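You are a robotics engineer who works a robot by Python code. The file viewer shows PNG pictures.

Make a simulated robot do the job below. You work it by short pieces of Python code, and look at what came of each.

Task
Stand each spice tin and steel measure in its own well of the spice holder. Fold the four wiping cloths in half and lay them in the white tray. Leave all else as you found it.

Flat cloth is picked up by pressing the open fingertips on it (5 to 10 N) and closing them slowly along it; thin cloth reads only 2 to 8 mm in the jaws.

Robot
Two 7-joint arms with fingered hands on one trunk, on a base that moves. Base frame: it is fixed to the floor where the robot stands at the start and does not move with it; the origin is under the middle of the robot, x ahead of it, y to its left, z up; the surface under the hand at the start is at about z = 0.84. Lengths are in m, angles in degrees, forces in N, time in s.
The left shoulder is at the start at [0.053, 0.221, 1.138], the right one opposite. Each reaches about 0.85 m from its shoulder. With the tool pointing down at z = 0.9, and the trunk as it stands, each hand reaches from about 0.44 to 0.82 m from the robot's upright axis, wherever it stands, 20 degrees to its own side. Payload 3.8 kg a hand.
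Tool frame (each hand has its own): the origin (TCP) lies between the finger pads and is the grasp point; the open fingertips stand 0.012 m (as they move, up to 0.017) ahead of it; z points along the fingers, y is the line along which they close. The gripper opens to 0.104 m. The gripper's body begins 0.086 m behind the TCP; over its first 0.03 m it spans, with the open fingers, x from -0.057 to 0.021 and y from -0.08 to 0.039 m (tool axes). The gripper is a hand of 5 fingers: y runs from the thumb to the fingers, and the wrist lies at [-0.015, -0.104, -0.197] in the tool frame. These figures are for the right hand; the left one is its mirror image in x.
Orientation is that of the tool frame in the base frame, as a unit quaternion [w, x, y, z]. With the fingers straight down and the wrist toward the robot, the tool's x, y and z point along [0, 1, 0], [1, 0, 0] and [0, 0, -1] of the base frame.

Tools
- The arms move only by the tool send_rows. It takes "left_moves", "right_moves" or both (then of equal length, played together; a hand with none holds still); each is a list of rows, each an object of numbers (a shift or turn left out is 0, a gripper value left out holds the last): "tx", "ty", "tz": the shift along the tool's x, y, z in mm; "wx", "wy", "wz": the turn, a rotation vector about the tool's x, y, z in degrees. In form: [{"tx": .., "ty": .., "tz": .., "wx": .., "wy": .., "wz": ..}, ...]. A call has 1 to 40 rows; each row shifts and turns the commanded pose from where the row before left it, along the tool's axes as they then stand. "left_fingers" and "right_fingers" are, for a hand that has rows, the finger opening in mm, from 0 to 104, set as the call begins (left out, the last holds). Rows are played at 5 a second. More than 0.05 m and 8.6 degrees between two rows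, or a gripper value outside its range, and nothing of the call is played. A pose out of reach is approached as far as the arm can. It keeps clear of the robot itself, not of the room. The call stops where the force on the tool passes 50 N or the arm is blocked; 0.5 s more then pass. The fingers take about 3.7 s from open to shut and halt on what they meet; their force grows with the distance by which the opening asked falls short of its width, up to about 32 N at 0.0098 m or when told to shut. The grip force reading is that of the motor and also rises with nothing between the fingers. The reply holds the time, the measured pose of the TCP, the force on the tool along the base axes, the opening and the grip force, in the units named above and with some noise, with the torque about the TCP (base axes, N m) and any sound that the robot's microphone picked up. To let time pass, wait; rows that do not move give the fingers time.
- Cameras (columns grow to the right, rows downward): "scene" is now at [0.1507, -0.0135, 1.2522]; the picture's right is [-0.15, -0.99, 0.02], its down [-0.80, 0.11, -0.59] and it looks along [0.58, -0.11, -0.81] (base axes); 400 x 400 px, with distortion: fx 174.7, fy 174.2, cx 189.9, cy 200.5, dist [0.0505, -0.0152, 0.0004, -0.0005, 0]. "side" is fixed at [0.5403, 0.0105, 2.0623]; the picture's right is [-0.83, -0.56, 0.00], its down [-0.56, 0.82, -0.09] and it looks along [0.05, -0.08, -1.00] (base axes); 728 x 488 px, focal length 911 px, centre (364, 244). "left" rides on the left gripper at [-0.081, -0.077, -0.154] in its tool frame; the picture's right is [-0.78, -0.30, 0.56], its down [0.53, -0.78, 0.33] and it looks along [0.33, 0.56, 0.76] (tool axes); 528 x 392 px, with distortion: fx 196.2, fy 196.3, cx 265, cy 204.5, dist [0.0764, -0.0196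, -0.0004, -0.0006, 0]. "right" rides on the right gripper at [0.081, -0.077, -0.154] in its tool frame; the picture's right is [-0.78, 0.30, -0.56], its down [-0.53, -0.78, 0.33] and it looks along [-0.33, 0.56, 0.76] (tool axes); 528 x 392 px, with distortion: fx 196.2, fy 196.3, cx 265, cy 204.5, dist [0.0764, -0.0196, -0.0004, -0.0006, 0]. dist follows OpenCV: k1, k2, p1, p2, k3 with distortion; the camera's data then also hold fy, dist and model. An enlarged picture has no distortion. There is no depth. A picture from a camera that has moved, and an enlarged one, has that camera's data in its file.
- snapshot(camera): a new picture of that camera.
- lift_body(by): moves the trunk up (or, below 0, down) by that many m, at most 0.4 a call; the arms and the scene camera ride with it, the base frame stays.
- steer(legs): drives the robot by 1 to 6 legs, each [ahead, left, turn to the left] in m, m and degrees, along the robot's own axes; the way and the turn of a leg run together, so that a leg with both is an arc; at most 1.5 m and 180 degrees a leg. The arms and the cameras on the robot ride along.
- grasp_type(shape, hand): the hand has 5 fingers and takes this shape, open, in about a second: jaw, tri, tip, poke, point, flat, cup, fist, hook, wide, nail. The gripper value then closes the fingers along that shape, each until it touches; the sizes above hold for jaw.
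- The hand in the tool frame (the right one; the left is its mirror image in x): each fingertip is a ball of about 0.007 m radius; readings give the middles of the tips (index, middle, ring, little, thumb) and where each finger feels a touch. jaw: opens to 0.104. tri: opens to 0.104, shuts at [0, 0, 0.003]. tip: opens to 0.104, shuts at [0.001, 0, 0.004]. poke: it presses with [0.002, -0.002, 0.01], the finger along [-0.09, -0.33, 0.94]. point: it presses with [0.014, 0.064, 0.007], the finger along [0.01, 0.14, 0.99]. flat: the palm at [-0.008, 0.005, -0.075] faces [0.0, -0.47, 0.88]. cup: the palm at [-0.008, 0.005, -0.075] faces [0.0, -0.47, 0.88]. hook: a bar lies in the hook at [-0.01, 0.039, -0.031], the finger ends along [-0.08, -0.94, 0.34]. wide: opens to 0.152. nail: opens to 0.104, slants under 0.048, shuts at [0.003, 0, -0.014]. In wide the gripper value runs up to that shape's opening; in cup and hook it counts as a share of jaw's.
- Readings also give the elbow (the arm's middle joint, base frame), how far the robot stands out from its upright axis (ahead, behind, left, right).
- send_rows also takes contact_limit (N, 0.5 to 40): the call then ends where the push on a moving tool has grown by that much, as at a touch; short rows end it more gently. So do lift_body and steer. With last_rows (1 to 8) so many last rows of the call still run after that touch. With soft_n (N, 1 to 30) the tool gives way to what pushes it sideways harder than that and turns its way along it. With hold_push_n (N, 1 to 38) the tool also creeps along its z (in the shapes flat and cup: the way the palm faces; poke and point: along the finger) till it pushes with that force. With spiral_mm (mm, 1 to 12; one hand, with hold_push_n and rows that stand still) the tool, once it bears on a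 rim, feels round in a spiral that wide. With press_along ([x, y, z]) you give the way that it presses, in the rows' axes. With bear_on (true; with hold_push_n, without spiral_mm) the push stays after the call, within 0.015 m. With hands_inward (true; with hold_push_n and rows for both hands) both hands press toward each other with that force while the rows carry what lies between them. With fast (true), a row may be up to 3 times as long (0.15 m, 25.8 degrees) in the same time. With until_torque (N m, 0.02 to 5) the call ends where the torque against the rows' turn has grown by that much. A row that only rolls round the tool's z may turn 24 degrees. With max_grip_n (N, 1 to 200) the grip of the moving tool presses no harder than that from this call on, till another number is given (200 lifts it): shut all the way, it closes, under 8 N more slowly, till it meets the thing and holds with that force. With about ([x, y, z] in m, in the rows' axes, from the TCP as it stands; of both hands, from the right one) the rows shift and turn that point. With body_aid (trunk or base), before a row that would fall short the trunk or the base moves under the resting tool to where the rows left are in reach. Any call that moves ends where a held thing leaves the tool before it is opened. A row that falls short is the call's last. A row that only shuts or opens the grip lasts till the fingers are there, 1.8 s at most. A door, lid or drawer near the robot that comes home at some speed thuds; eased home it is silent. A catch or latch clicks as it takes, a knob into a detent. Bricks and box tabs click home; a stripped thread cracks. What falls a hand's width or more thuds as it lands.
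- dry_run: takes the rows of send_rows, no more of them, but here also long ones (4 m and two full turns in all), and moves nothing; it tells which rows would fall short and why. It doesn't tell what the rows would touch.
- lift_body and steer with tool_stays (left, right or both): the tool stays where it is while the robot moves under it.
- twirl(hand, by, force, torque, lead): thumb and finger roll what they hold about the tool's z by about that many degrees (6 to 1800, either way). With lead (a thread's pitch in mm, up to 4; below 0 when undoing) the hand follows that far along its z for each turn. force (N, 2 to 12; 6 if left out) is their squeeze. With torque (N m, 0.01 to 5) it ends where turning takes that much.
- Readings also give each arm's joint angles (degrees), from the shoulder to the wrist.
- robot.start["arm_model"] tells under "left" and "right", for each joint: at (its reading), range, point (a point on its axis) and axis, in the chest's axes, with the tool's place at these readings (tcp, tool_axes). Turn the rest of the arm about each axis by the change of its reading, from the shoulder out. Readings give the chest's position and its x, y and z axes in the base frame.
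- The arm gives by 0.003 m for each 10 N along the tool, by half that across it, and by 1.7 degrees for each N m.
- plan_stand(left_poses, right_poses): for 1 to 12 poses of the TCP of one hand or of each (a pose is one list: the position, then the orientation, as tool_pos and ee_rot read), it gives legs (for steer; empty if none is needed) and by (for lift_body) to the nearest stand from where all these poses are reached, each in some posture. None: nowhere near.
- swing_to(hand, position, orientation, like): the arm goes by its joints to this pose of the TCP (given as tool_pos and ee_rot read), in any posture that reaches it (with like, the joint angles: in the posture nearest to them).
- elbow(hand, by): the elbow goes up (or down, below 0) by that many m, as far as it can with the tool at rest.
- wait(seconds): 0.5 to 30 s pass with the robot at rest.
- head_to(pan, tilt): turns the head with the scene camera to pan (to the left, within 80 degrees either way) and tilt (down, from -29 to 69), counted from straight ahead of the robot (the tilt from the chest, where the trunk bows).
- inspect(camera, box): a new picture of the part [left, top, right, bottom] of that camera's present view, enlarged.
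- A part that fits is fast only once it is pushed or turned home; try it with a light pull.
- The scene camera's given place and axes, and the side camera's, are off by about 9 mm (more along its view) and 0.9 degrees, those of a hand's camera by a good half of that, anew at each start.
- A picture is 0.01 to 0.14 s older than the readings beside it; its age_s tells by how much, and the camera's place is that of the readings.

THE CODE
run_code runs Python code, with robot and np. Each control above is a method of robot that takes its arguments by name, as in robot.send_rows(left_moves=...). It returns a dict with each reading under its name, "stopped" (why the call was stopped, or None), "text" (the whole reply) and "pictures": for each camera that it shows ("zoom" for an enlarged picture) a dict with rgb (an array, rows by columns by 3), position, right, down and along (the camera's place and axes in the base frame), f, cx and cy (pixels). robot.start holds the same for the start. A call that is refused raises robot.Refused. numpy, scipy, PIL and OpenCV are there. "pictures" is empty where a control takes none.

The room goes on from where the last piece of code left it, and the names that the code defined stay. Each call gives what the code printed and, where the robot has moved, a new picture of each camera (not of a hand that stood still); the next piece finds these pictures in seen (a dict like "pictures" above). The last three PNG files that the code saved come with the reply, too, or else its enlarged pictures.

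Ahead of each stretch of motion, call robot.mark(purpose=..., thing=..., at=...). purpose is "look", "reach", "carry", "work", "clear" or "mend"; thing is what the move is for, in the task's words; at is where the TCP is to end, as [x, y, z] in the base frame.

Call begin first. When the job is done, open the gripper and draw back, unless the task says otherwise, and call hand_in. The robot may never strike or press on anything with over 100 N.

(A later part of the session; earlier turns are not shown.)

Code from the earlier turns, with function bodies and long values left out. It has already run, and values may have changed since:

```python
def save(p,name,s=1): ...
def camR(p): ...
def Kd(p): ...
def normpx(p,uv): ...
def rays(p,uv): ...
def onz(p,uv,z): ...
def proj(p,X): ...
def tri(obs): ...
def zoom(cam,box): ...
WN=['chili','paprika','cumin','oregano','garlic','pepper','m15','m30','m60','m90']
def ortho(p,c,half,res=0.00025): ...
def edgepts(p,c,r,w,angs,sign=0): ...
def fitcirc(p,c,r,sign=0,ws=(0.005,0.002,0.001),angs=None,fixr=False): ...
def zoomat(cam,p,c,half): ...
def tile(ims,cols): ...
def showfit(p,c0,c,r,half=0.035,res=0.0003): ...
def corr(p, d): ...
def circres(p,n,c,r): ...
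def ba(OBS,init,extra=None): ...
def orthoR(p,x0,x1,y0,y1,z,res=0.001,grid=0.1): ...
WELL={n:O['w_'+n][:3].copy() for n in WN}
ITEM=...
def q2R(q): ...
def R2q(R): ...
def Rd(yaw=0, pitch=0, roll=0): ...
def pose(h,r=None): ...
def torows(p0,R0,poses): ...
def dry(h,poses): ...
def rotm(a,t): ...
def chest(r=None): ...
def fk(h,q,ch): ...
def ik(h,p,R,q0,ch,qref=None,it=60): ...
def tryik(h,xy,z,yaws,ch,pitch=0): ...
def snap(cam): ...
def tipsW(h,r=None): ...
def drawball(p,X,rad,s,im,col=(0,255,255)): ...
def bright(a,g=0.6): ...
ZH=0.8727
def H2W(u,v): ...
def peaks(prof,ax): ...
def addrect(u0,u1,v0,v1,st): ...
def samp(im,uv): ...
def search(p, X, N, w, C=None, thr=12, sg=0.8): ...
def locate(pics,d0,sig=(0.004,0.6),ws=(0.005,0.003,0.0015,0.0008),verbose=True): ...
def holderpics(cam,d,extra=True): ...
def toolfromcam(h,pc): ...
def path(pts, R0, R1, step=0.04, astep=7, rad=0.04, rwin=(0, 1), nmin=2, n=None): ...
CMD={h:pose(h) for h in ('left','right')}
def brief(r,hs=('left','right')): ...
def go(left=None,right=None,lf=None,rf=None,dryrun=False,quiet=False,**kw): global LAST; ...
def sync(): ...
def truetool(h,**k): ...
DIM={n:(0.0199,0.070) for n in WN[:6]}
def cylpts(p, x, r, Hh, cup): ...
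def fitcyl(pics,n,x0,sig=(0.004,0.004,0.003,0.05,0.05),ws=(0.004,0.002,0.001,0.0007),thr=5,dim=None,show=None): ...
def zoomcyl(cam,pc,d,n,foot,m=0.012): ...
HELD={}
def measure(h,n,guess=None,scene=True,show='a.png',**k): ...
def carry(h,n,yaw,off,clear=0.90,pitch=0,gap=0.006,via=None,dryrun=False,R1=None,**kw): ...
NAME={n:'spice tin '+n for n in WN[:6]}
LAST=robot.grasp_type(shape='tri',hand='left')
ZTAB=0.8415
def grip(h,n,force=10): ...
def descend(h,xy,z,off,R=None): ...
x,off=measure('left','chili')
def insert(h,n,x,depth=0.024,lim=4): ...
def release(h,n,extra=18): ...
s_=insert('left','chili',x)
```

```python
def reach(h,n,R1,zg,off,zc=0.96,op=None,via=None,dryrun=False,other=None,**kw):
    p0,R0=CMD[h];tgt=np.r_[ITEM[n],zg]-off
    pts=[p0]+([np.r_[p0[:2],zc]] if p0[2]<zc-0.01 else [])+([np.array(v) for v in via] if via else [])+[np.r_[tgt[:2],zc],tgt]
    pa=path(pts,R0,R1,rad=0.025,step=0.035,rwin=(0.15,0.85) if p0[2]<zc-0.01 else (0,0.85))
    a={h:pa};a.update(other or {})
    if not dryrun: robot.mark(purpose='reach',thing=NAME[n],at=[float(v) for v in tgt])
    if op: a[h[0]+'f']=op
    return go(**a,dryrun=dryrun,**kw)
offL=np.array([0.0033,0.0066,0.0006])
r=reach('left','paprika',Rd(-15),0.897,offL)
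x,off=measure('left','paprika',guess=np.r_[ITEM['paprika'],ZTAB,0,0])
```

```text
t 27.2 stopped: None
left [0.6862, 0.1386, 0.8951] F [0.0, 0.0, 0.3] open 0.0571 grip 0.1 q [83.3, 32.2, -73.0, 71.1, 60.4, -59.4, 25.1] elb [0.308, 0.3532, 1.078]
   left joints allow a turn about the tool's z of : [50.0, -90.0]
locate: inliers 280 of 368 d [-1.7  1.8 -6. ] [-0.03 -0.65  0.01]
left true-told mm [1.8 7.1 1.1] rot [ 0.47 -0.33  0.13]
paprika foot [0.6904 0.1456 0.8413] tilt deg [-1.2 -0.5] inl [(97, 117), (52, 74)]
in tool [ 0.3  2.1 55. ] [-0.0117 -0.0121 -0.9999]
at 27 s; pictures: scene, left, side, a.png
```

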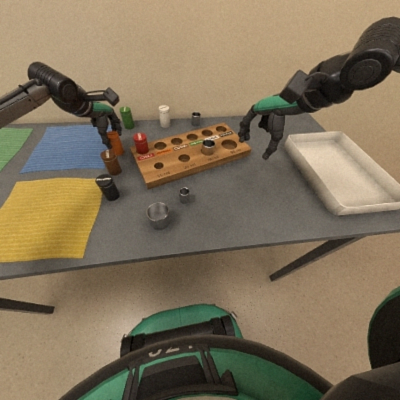

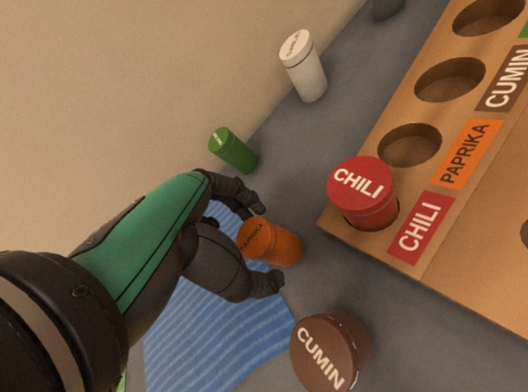

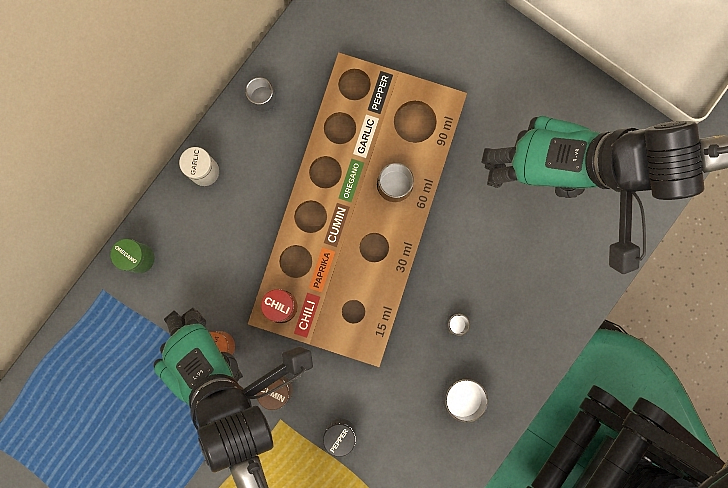

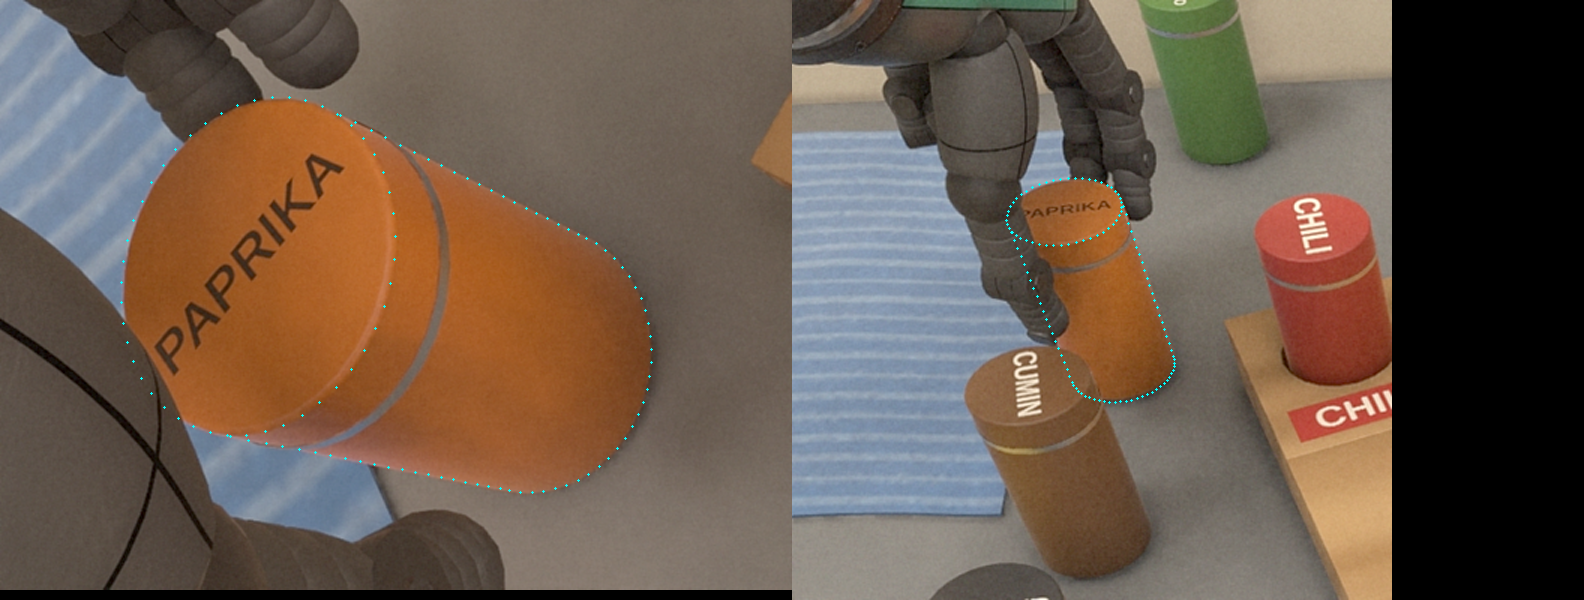

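```python
def held(h,off):
    HELD[h]=(np.array([0.0,0.0,pose(h)[0][2]+off[2]-ZTAB]),np.array([0,0,-1.]))
r=grip('left','paprika');held('left',off)
assert sum(t is not None for t in r['left_touch'])>=3
r=carry('left','paprika',-5,offL,clear=0.945)
x,off=measure('left','paprika');print('err mm',(x[:3]-WELL['paprika'])*1000)
```

```text
t 28.5 stopped: None
left [0.6862, 0.1386, 0.8953] F [0.1, -0.3, 0.5] open 0.0347 grip 7.5 q [83.3, 32.2, -73.0, 71.1, 60.4, -59.5, 25.1] elb [0.308, 0.3532, 1.078]
   left_mean force : [-0.07, -0.16, 0.42]
   left_touch : [[-0.0058, 0.0194, 0.0039], [0.0067, 0.0194, 0.0039], None, None, [0.0001, -0.0201, 0.0034]]
   right_mean force : [-0.07, -0.04, 0.1]
   left joints allow a turn about the tool's z of : [50.0, -90.0]
t 31.5 stopped: None
left [0.6651, -0.0105, 0.933] F [0.0, -0.2, -0.4] open 0.033 grip 9.6 q [90.0, 13.0, -77.8, 67.6, 50.2, -71.3, 51.3] elb [0.3421, 0.2589, 1.1012]
   left_touch : [[-0.0072, 0.0174, 0.0041], [0.0069, 0.0197, 0.0043], None, None, [-0.002, -0.0202, 0.003]]
   left joints allow a turn about the tool's z of : [70.0, -60.0]
locate: inliers 953 of 1132 d [-4.1 -1.6 -3.8] [-0.29 -0.06 -0.05]
left true-told mm [3.6 7.2 0.4] rot [0.12 0.26 0.14]
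paprika foot [ 0.6696 -0.0037  0.8798] tilt deg [-1.4 -0.5] inl [(69, 90), (59, 89)]
in tool [-0.1  1.  53.6] [-0.015  -0.0248 -0.9996]
err mm [0.9502 0.156  7.0714]
at 32 s; pictures: scene, left, side, a.png
```

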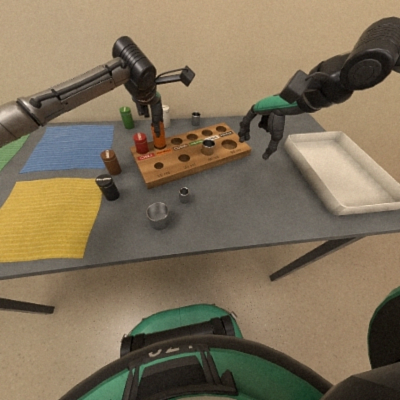

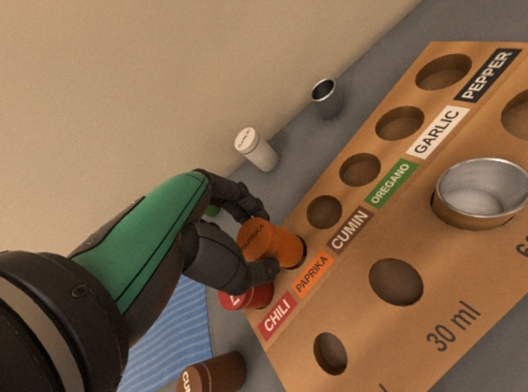

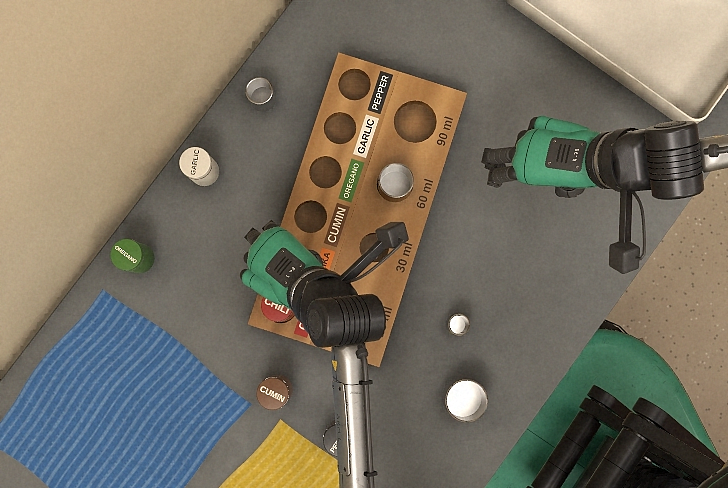

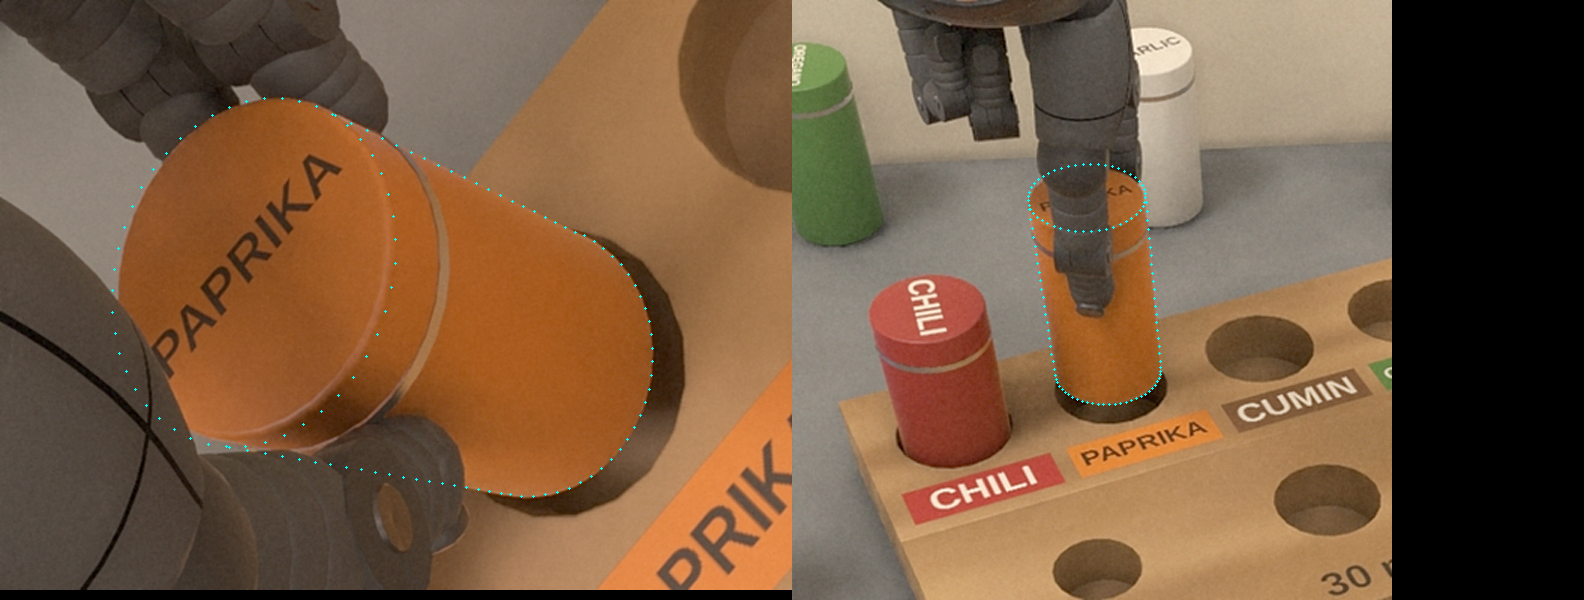

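```python
s_=insert('left','paprika',x)
if s_>16.5:
    release('left','paprika')
    r=reach('left','cumin',Rd(-20),0.897,np.array([0.0035,0.006,0.0006]))
    x,off=measure('left','cumin',guess=np.r_[ITEM['cumin'],ZTAB,0,0])
    HELD['left']=(np.array([0,0,0.055]),np.array([0,0,-1.]))
    ch=chest();print(tryik('left',WELL['cumin'][:2],0.91,[10,0,-10,-20],ch),tryik('left',WELL['cumin'][:2],1.0,[10,0,-10,-20],ch))
```

```text
left off by [-0.7 -0.6  5.4] 0.4
sunk mm 18.6 F [0.0, -0.3, 1.4] True
t 35.3 stopped: None
left [0.6641, -0.0111, 0.9063] F [-0.1, -0.2, 0.2] open 0.0571 grip 0.1 q [87.5, 12.9, -78.5, 67.3, 48.1, -69.3, 52.2] elb [0.34, 0.2581, 1.0882]
   left_mean force : [-0.11, -0.16, 0.71]
   right_mean force : [-0.46, 0.19, 0.08]
   left joints allow a turn about the tool's z of : [70.0, -60.0]
t 37.8 stopped: None
left [0.5898, 0.1431, 0.8958] F [-0.1, -0.1, -0.1] open 0.0575 grip 0.1 q [79.9, 48.1, -73.5, 99.3, 58.9, -62.6, 33.2] elb [0.26, 0.42, 1.0771]
   left joints allow a turn about the tool's z of : [110.0, -150.0]
locate: inliers 490 of 577 d [-2.9 -0.2 -5.2] [-0.21 -0.28  0.03]
left true-told mm [3.7 6.1 0.9] rot [0.35 0.02 0.1 ]
cumin foot [0.5947 0.1485 0.8398] tilt deg [-0.3 -0.2] inl [(82, 105), (57, 91)]
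in tool [-0.7  1.8 56.9] [ 0.0025 -0.0119 -0.9999]
10:ok(40) 0:ok(45) -10:ok(48) -20:ok(48) 10:ok(39) 0:ok(44) -10:ok(47) -20:ok(47)
at 38 s; pictures: scene, left, side, a.png
```

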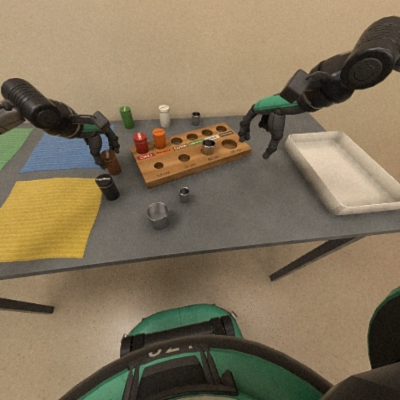

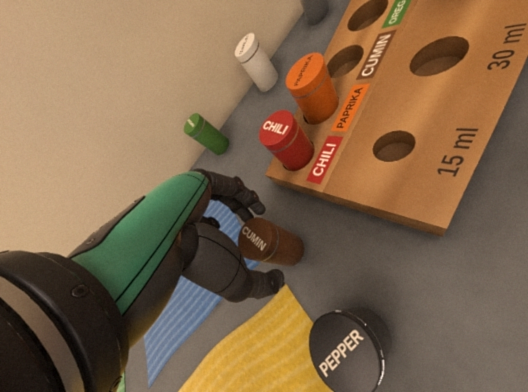

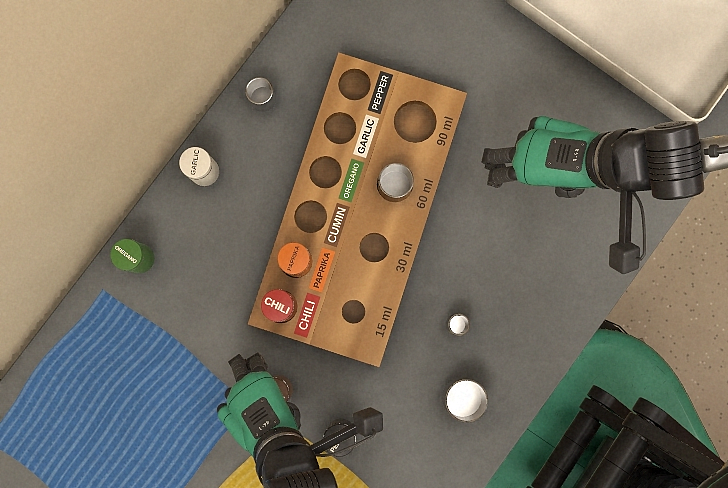

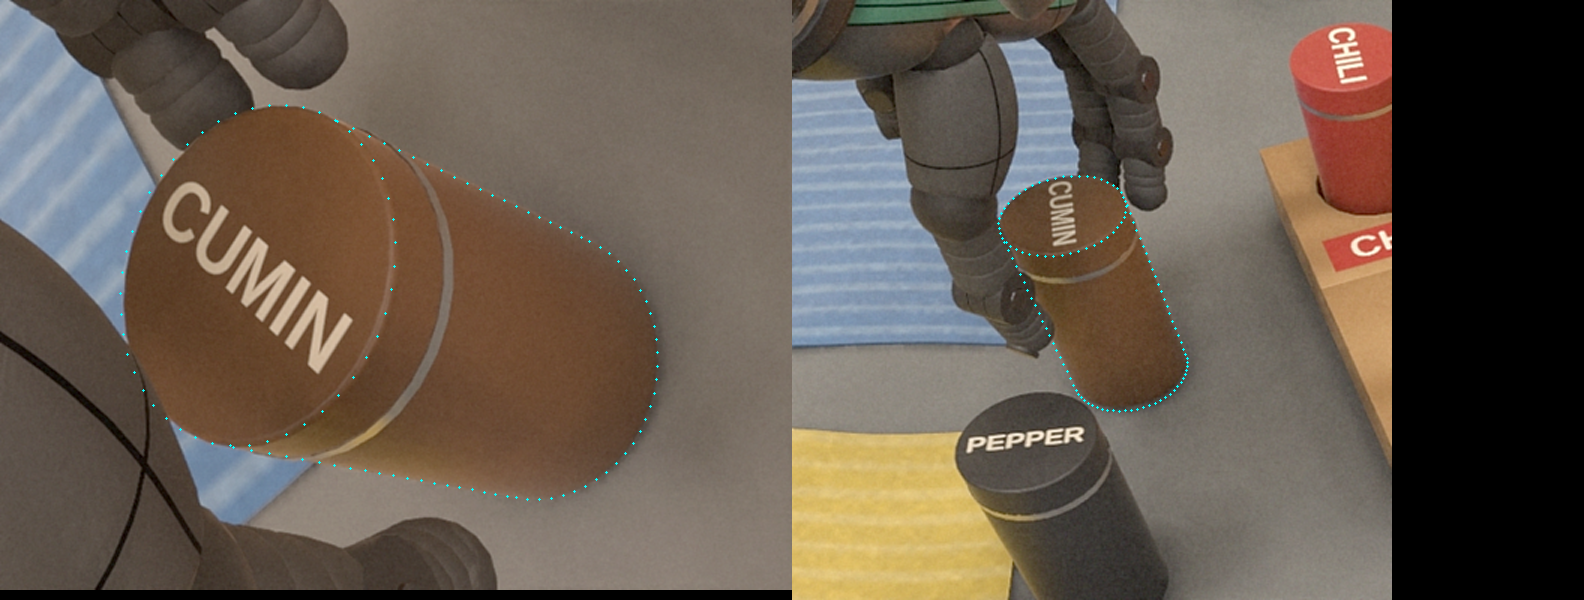

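```python
r=grip('left','cumin');held('left',off)
assert sum(t is not None for t in r['left_touch'])>=3
offL=np.array([0.0036,0.0075,0.0004])
rr=carry('left','cumin',-8,offL,clear=0.945,dryrun=True)
if 'every row' in rr['text']:
    r=carry('left','cumin',-8,offL,clear=0.945)
    x,off=measure('left','cumin');print('err mm',(x[:3]-WELL['cumin'])*1000)
```

```text
t 39.3 stopped: None
left [0.5899, 0.1431, 0.8961] F [0.0, 0.2, 0.9] open 0.0323 grip 8.3 q [79.9, 48.1, -73.5, 99.3, 58.8, -62.6, 33.2] elb [0.26, 0.42, 1.0771]
   left_mean force : [-0.15, 0.03, 0.5]
   left_touch : [[-0.0068, 0.0181, 0.0038], [0.0067, 0.0171, 0.0039], None, None, [-0.0001, -0.02, 0.0027]]
   right_mean force : [-0.21, 0.37, 0.03]
   left joints allow a turn about the tool's z of : [110.0, -150.0]
12 rows; ['every row is in reach']
t 42.2 stopped: None
left [0.683, -0.0701, 0.9326] F [0.0, 0.0, -0.5] open 0.034 grip 9.9 q [91.2, -1.4, -76.6, 48.5, 50.4, -67.3, 44.3] elb [0.3418, 0.185, 1.1091]
   left_touch : [[-0.0071, 0.0175, 0.0041], [0.007, 0.0181, 0.0043], None, None, [0.0002, -0.0201, 0.0031]]
   left joints allow a turn about the tool's z of : [50.0, -30.0]
locate: inliers 845 of 1046 d [-4.5 -1.4 -3.3] [-0.41  0.04  0.05]
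left true-told mm [3.6 7.1 0. ] rot [0.06 0.45 0.13]
cumin foot [ 0.6835 -0.0645  0.8761] tilt deg [2.9 0.2] inl [(66, 95), (42, 64)]
in tool [-2.  -2.4 56.6] [ 0.0136  0.0417 -0.999 ]
err mm [-2.9902 -1.4707  3.3054]
at 42 s; pictures: scene, left, side, a.png
```

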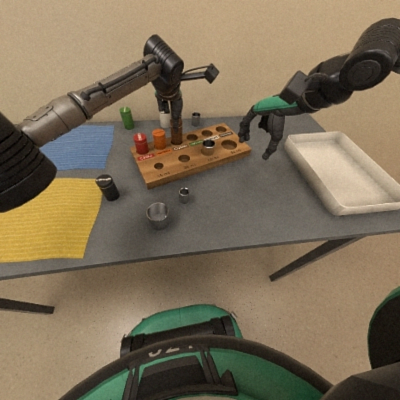

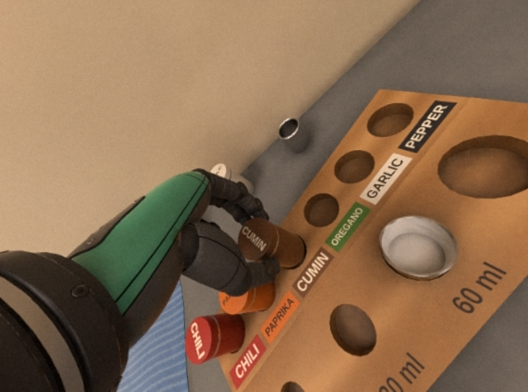

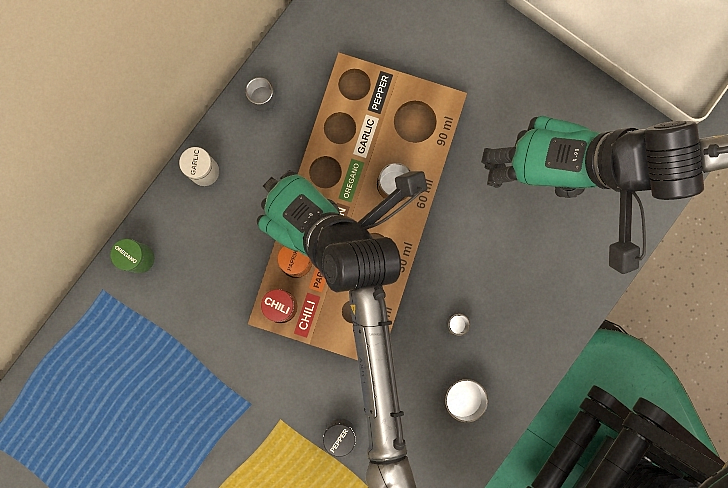

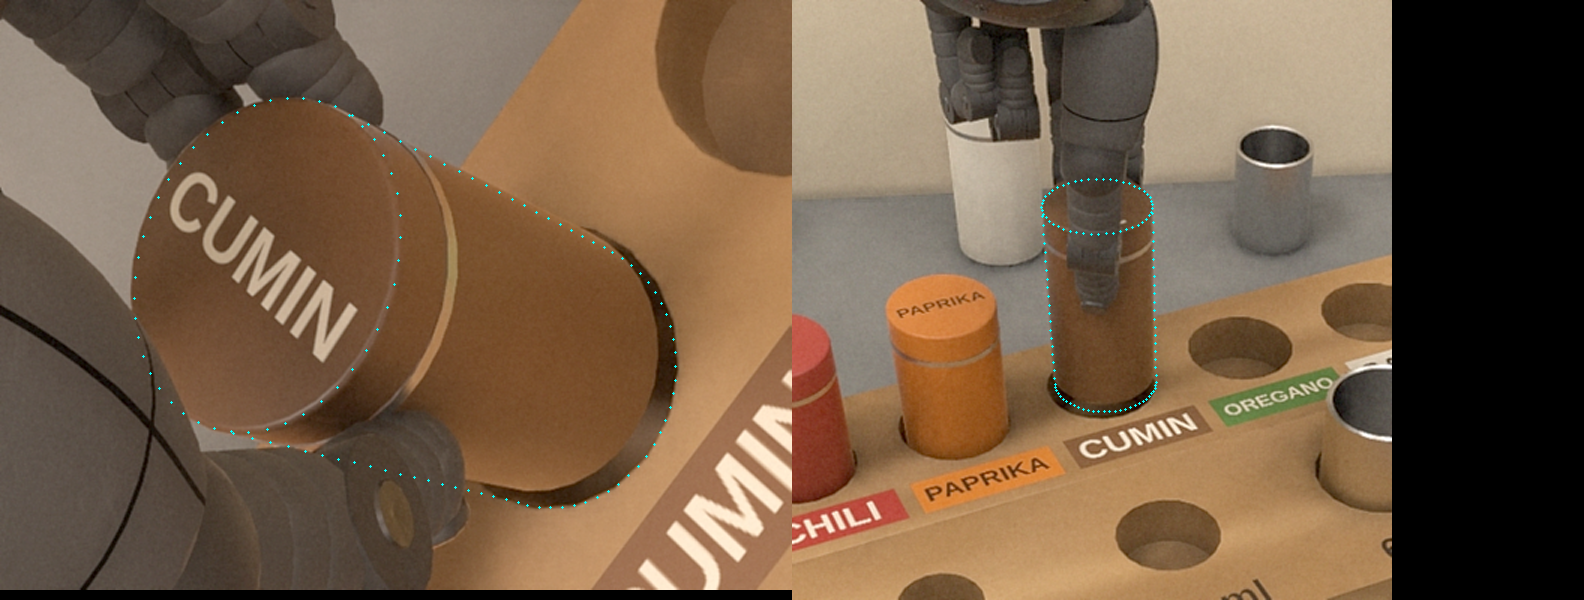

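```python
HELD['left']=(np.array([0,0,0.0552]),np.array([0,0,-1.]))
x,off=measure('left','cumin',ws=(0.0013,0.001,0.0007),sig=(0.002,0.002,0.001,0.03,0.03));print('err mm',(x[:3]-WELL['cumin'])*1000)
```

```text
locate: inliers 870 of 1049 d [-4.5 -1.3 -3.4] [-0.4   0.03  0.05]
left true-told mm [3.6 7.1 0. ] rot [0.06 0.44 0.13]
cumin foot [ 0.6867 -0.064   0.8783] tilt deg [-0.6 -0.2] inl [(65, 89), (49, 89)]
in tool [-1.1  0.6 54.3] [-0.0019 -0.0178 -0.9998]
err mm [ 0.1677 -0.976   5.5459]
at 42 s; pictures: a.png
```

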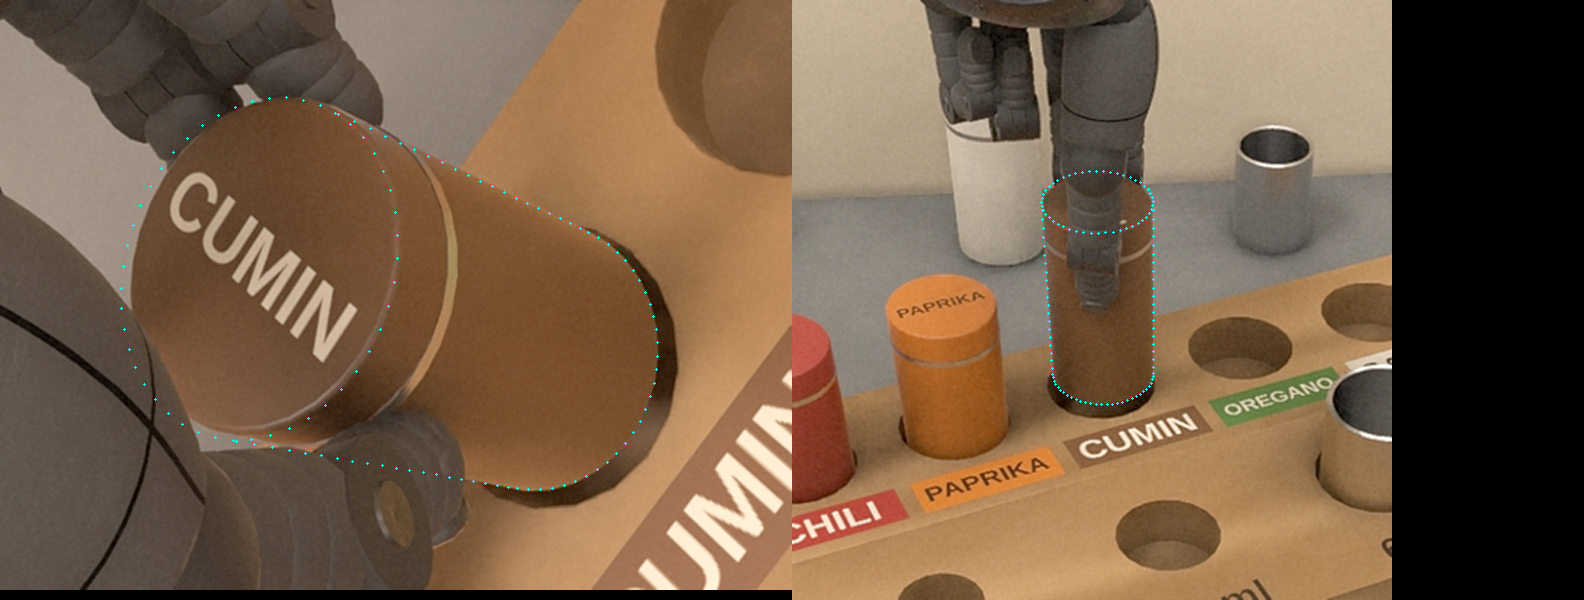

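```python
for n in WN[:6]: DIM[n]=(0.0199,0.0700)
s_=insert('left','cumin',x)
if s_>16.5:
    release('left','cumin')
    p0,R0=CMD['left'];pal=path([p0,p0+[0,0,0.075],[0.60,0.36,1.0]],R0,Rd(0),step=0.045,rad=0.03)
    offR=np.array([0.0019,0.003,-0.0025])
    p0,R0=CMD['right'];tgt=np.r_[ITEM['m15'],0.905]-offR
    par=[CMD['right']]*5+path([p0,np.r_[tgt[:2],0.96],tgt],R0,Rd(25),rad=0.04,step=0.035)
    rr=go(left=pal,right=par,dryrun=True)
    if 'every row' in rr['text']:
        robot.mark(purpose='reach',thing=NAME['m15'],at=[0.447,-0.059,0.88])
        go(left=pal,right=par,rf=46)
        x,off=measure('right','m15',guess=np.r_[ITEM['m15'],ZTAB,0,0],ws=(0.002,0.001,0.0007))
```

```text
left off by [0.1 0.6 4.3] 0.1
sunk mm 18.5 F [0.2, -0.1, 0.7] True
t 46.2 stopped: None
left [0.6829, -0.0689, 0.9081] F [-0.2, -0.1, 0.1] open 0.0568 grip 0.1 q [90.0, -1.0, -79.5, 48.4, 50.9, -64.6, 45.7] elb [0.342, 0.1869, 1.1009]
   left_mean force : [-0.07, -0.1, 0.44]
   right_mean force : [-0.21, 0.32, 0.15]
   left joints allow a turn about the tool's z of : [50.0, -30.0]
14 rows; ['every row is in reach']
t 50.4 stopped: None
left [0.5993, 0.3589, 0.9997] F [-0.3, -0.4, 0.0] open 0.0568 grip 0.0 q [86.5, 66.8, -65.4, 92.8, 70.5, -70.0, 25.4] elb [0.1921, 0.479, 1.122]
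right [0.4459, -0.0591, 0.9079] F [-0.1, 0.3, 0.5] open 0.0452 grip 0.0 q [-48.6, 138.8, 50.6, 128.4, 59.8, -45.5, 76.0] elb [0.26, -0.3959, 1.2512]
   left joints allow a turn about the tool's z of : [90.0, -130.0]
   right joints allow a turn about the tool's z of : [40.0, -20.0]
locate: inliers 268 of 362 d [-2.3  5.5  1.7] [ 0.18  0.04 -0.01]
right true-told mm [ 0.3  2.1 -1.8] rot [0.11 0.16 0.03]
m15 foot [ 0.4488 -0.0568  0.8424] tilt deg [-1.8  0.8] inl [(127, 159), (66, 128)]
in tool [-1.5  2.9 63.7] [ 0.0342 -0.0296 -0.999 ]
at 50 s; pictures: scene, right, left, side, a.png
```

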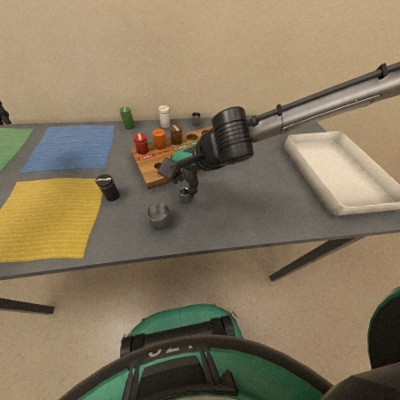

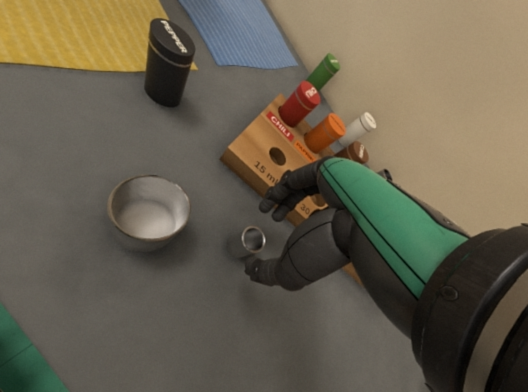

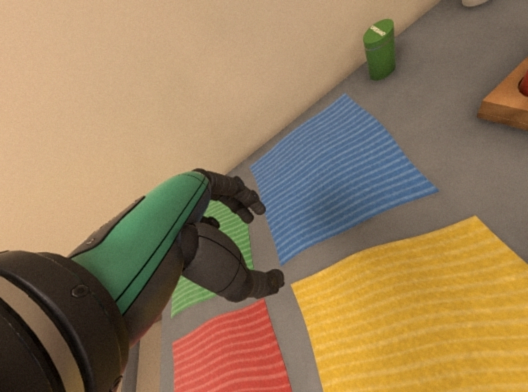

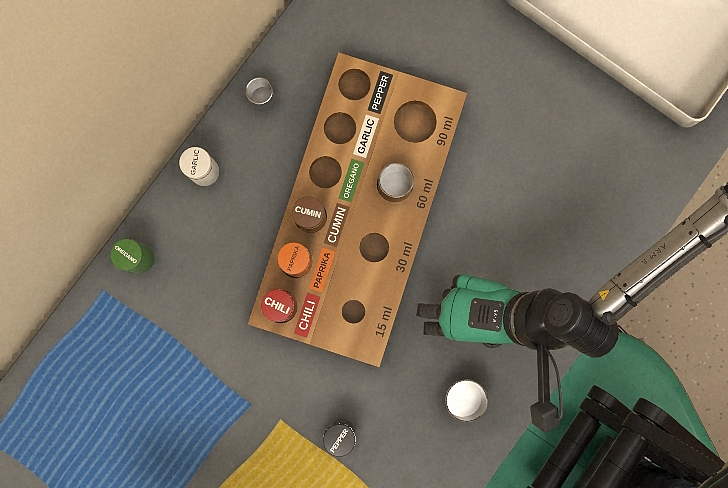

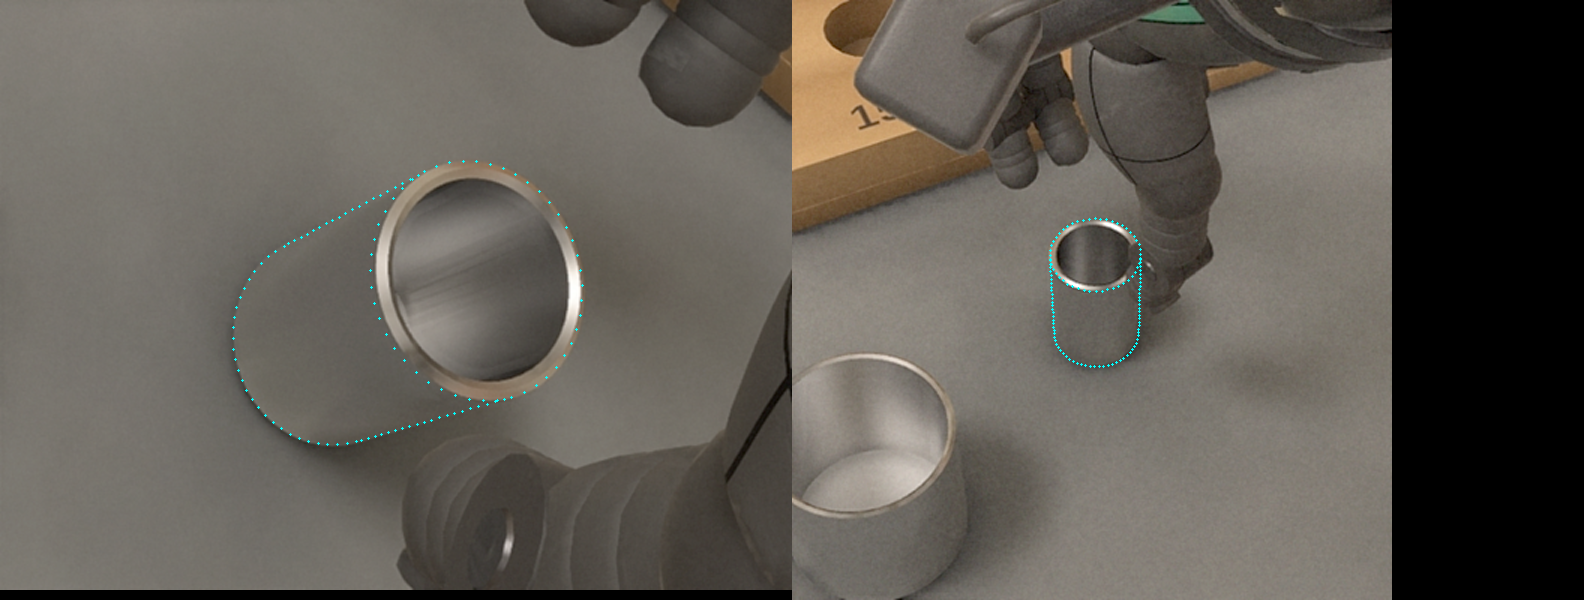

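```python
DIM.update(m15=(0.0137,0.0405),m30=(0.0177,0.0423),m60=(0.0222,0.0495),m90=(0.0266,0.0505));ZTAB=0.8422
p0=np.r_[0.4485,-0.056,0.8785]-off
for yw in (17,30):
    w=np.r_[WELL['m15'][:2],0.889]-off
    go(right=[(p0,Rd(25)),(p0+[0,0,0.06],Rd(25)),(w+[0,0,0.05],Rd(yw)),(w,Rd(yw))],dryrun=True)
descend('right',[0.4485,-0.056],0.8785,off);r=grip('right','m15',8);held('right',off)
x,off=measure('right','m15',ws=(0.002,0.001,0.0007))
```

```text
4 rows; ['right hand would fall short: row 3, 4 (row 3: joint 1, 2 at its end (1 is at the shoulder); short by 0.038 m and 2.0 degrees; another posture of the arm reaches the last pose; with body_aid the robot looks for a place from which the rows are in reach)']
4 rows; ['right hand would fall short: row 3, 4 (row 3: joint 1, 2 at its end (1 is at the shoulder); short by 0.027 m and 1.0 degrees; another posture of the arm reaches the last pose; with body_aid the robot looks for a place from which the rows are in reach)']
t 52.7 stopped: None
right [0.4478, -0.0581, 0.8807] F [0.0, 0.3, 0.4] open 0.0211 grip 7.7 q [-52.7, 140.1, 49.4, 127.1, 53.7, -44.8, 79.7] elb [0.271, -0.3911, 1.2371]
   left_mean force : [-0.16, -0.15, 0.08]
   right_mean force : [-0.11, 0.23, 0.64]
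   right_touch : [[0.0076, 0.0102, 0.0039], [-0.0072, 0.012, 0.0039], None, None, [0.0013, -0.0147, 0.0022]]
   right joints allow a turn about the tool's z of : [30.0, -20.0]
locate: inliers 225 of 302 d [-1.9  5.7  3. ] [ 0.27  0.02 -0.04]
right true-told mm [ 1.5  2.1 -2.6] rot [0.14 0.12 0.11]
m15 foot [ 0.4492 -0.0564  0.843 ] tilt deg [0.4 0.5] inl [(103, 151), (52, 114)]
in tool [-0.7 -0.  35.1] [ 0.0146  0.0027 -0.9999]
at 53 s; pictures: scene, right, side, a.png
```

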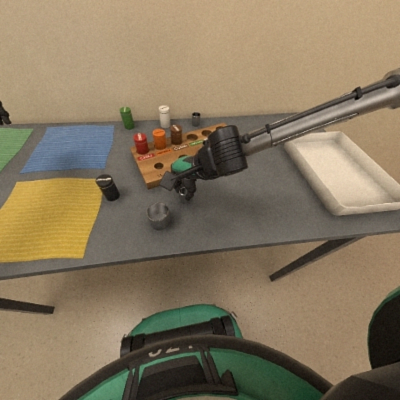

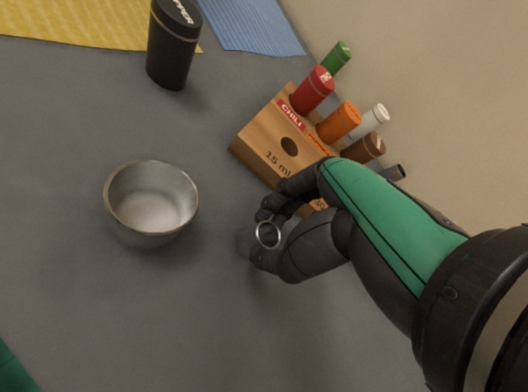

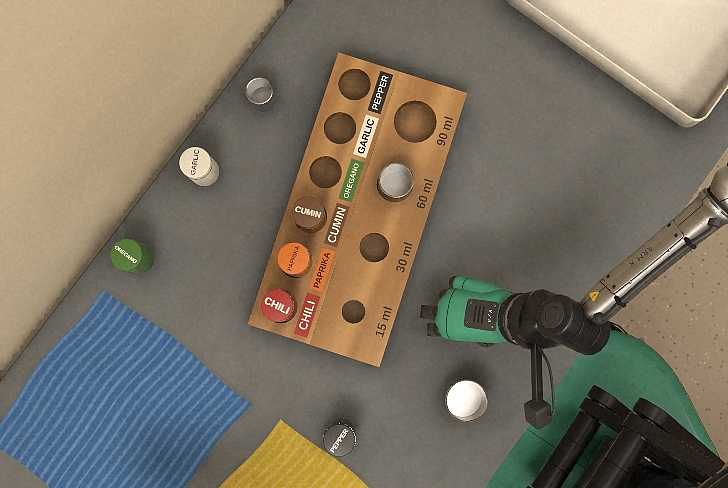

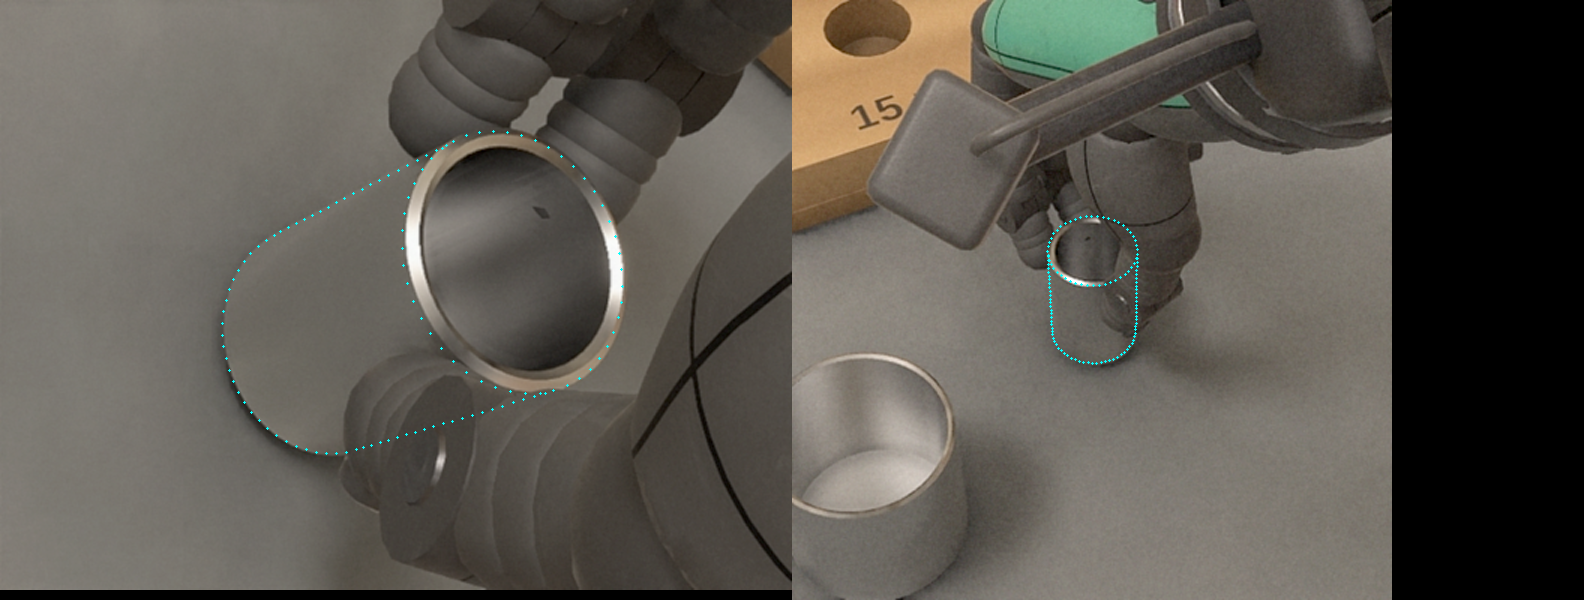

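```python
ch=chest();q0=np.array(LAST['right_joint angles']);pl=CMD['right'][0]+[0,0,0.10]
qa,e,_=ik('right',pl,Rd(25),q0,ch);print(qa,e)
pt=np.r_[WELL['m15'][:2],0.99]-off
for qs in ([85,40,-60,100,60,-60,40],[90,40,-75,100,60,-70,40],[70,45,-45,100,50,-70,50],[110,40,-100,100,70,-50,40],[60,40,-30,100,30,-90,60]):
    qb,e,P=ik('right',pt,Rd(20),qs,ch);print(np.round(qb),round(e,4),'elbow',P[3])
    out=[]
    for t in np.linspace(0,1,7):
        x_,Rx,P,A=fk('right',qa+(qb-qa)*t,ch);out.append('%s/%d'%(np.round(x_,2),np.degrees(np.arccos(-Rx[2,2]))))
    print('   ',' '.join(out))
```

```text
[-38.2731 137.5153  53.5609 127.9849  76.5312 -47.4651  66.0056] 0.000174504124753479
[ 89.  26. -71.  96.  56. -80.  46.] 0.0002 elbow [ 0.3248 -0.3255  1.1047]
    [ 0.45 -0.06  0.98]/0 [ 0.52 -0.25  1.04]/8 [ 0.52 -0.38  1.04]/11 [ 0.53 -0.39  0.98]/17 [ 0.56 -0.28  0.94]/22 [ 0.58 -0.13  0.96]/18 [0.57 0.   0.99]/0
[ 93.  27. -76.  96.  59. -77.  48.] 0.0 elbow [ 0.3247 -0.3299  1.1217]
    [ 0.45 -0.06  0.98]/0 [ 0.52 -0.25  1.04]/8 [ 0.52 -0.38  1.04]/11 [ 0.53 -0.38  0.98]/19 [ 0.57 -0.27  0.95]/24 [ 0.58 -0.12  0.96]/19 [0.57 0.   0.99]/0
[ 80.  23. -60.  96.  49. -86.  41.] 0.0 elbow [ 0.3229 -0.3097  1.0665]
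    [ 0.45 -0.06  0.98]/0 [ 0.53 -0.25  1.04]/9 [ 0.52 -0.39  1.04]/10 [ 0.53 -0.4   0.98]/13 [ 0.56 -0.31  0.93]/18 [ 0.58 -0.15  0.95]/16 [0.57 0.   0.99]/0
[113.  28. -98.  96.  73. -63.  54.] 0.0 elbow [ 0.3168 -0.3335  1.2005]
    [ 0.45 -0.06  0.98]/0 [ 0.52 -0.25  1.04]/7 [ 0.52 -0.36  1.03]/16 [ 0.54 -0.34  0.99]/28 [ 0.57 -0.21  0.97]/34 [ 0.57 -0.06  0.98]/25 [0.57 0.   0.99]/0
[ 72.  17. -49.  96.  40. -92.  35.] 0.0 elbow [ 0.317  -0.2848  1.0287]
    [ 0.45 -0.06  0.98]/0 [ 0.53 -0.25  1.04]/10 [ 0.53 -0.4   1.04]/10 [ 0.52 -0.42  0.97]/10 [ 0.56 -0.33  0.92]/14 [ 0.58 -0.17  0.93]/13 [0.57 0.   0.99]/0
at 53 s; pictures: none, as the robot has not moved
```

```python
for yw,pt_ in ((45,0),(55,0),(65,0),(75,0),(45,8)):
    print(yw,pt_,end=' ');carry('right','m15',yw,off,clear=0.895,pitch=pt_,dryrun=True)
for yw in (45,55,65,75):
    q,e,P=ik('right',np.r_[WELL['m15'][:2],0.889]-off,Rd(yw),LAST['right_joint angles'],ch);print(yw,np.round(q),round(e,4))
```

```text
45 0 7 rows; ['right hand would fall short: row 6, 7 (row 6: joint 1, 2 at its end (1 is at the shoulder); short by 0.02 m and 2.0 degrees; another posture of the arm reaches the last pose; with body_aid the robot looks for a place from which the rows are in reach)']
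55 0 8 rows; ['right hand would fall short: row 7 (row 7: joint 1, 2 at its end (1 is at the shoulder); short by 0.021 m and 3.0 degrees; another posture of the arm reaches the last pose; with body_aid the robot looks for a place from which the rows are in reach)']
65 0 9 rows; ['right hand would fall short: row 7, 8 (row 7: joint 1, 2 at its end (1 is at the shoulder); short by 0.009 m and 2.0 degrees; another posture of the arm reaches the last pose; with body_aid the robot looks for a place from which the rows are in reach)']
75 0 11 rows; ['right hand would fall short: row 9, 10 (row 9: joint 1, 2 at its end (1 is at the shoulder); short by 0.019 m and 6.0 degrees; another posture of the arm reaches the last pose; with body_aid the robot looks for a place from which the rows are in reach)']
45 8 7 rows; ['every row is in reach']
45 [-64. 145.  61. 100.  84. -32.  26.] 0.0373
55 [-64. 145.  61.  98.  99. -30.   5.] 0.0386
65 [-64. 145.  60.  95. 114. -30. -17.] 0.043
75 [-64. 145.  60.  93. 126. -33. -37.] 0.0502
at 53 s; pictures: scene, side
```

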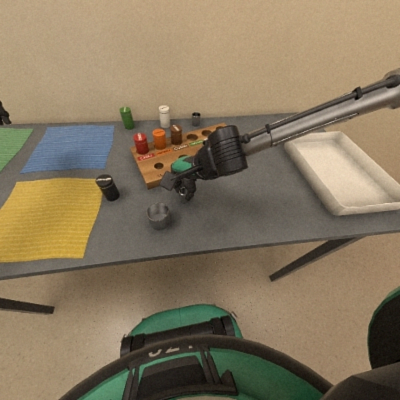

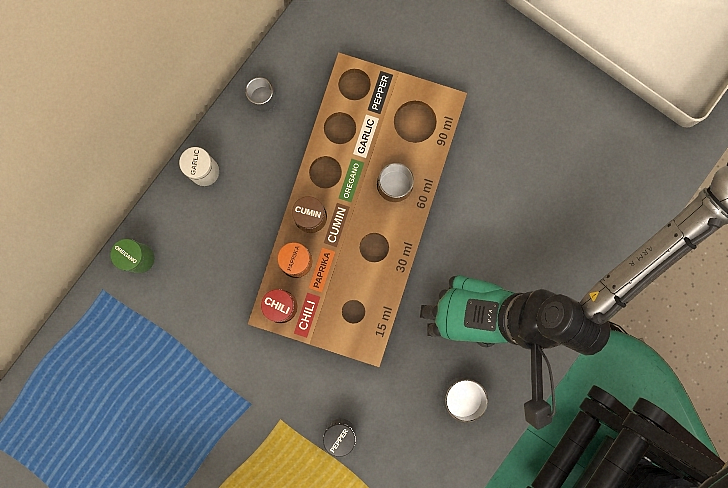

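```python
tg=np.r_[WELL['m15'][:2],1.01]-off
robot.mark(purpose='carry',thing=NAME['m15'],at=[float(tg[0]),float(tg[1]),0.892])
p0,R0=CMD['right']
r=go(right=path([p0,p0+[0,0,0.07],p0+[0.02,-0.04,0.13]],R0,R0))
try:
    LAST=robot.swing_to(hand='right',position=[float(v) for v in tg],orientation=[float(v) for v in R2q(Rd(20))],like=[89,26,-71,96,56,-80,46]);sync();brief(LAST,['right'])
except robot.Refused as e: print('refused',e)
```

```text
t 54.3 stopped: None
right [0.4675, -0.099, 1.0112] F [-0.1, 0.1, -0.2] open 0.0211 grip 8.4 q [-35.1, 129.8, 53.4, 125.0, 85.7, -49.0, 51.4] elb [0.208, -0.4299, 1.2749]
   right_touch : [[0.0071, 0.0111, 0.0036], [-0.0068, 0.0115, 0.004], None, None, [0.0008, -0.0152, 0.0029]]
   right joints allow a turn about the tool's z of : [70.0, -110.0]
refused it found no way there; nothing moved
at 54 s; pictures: scene, right, side
```

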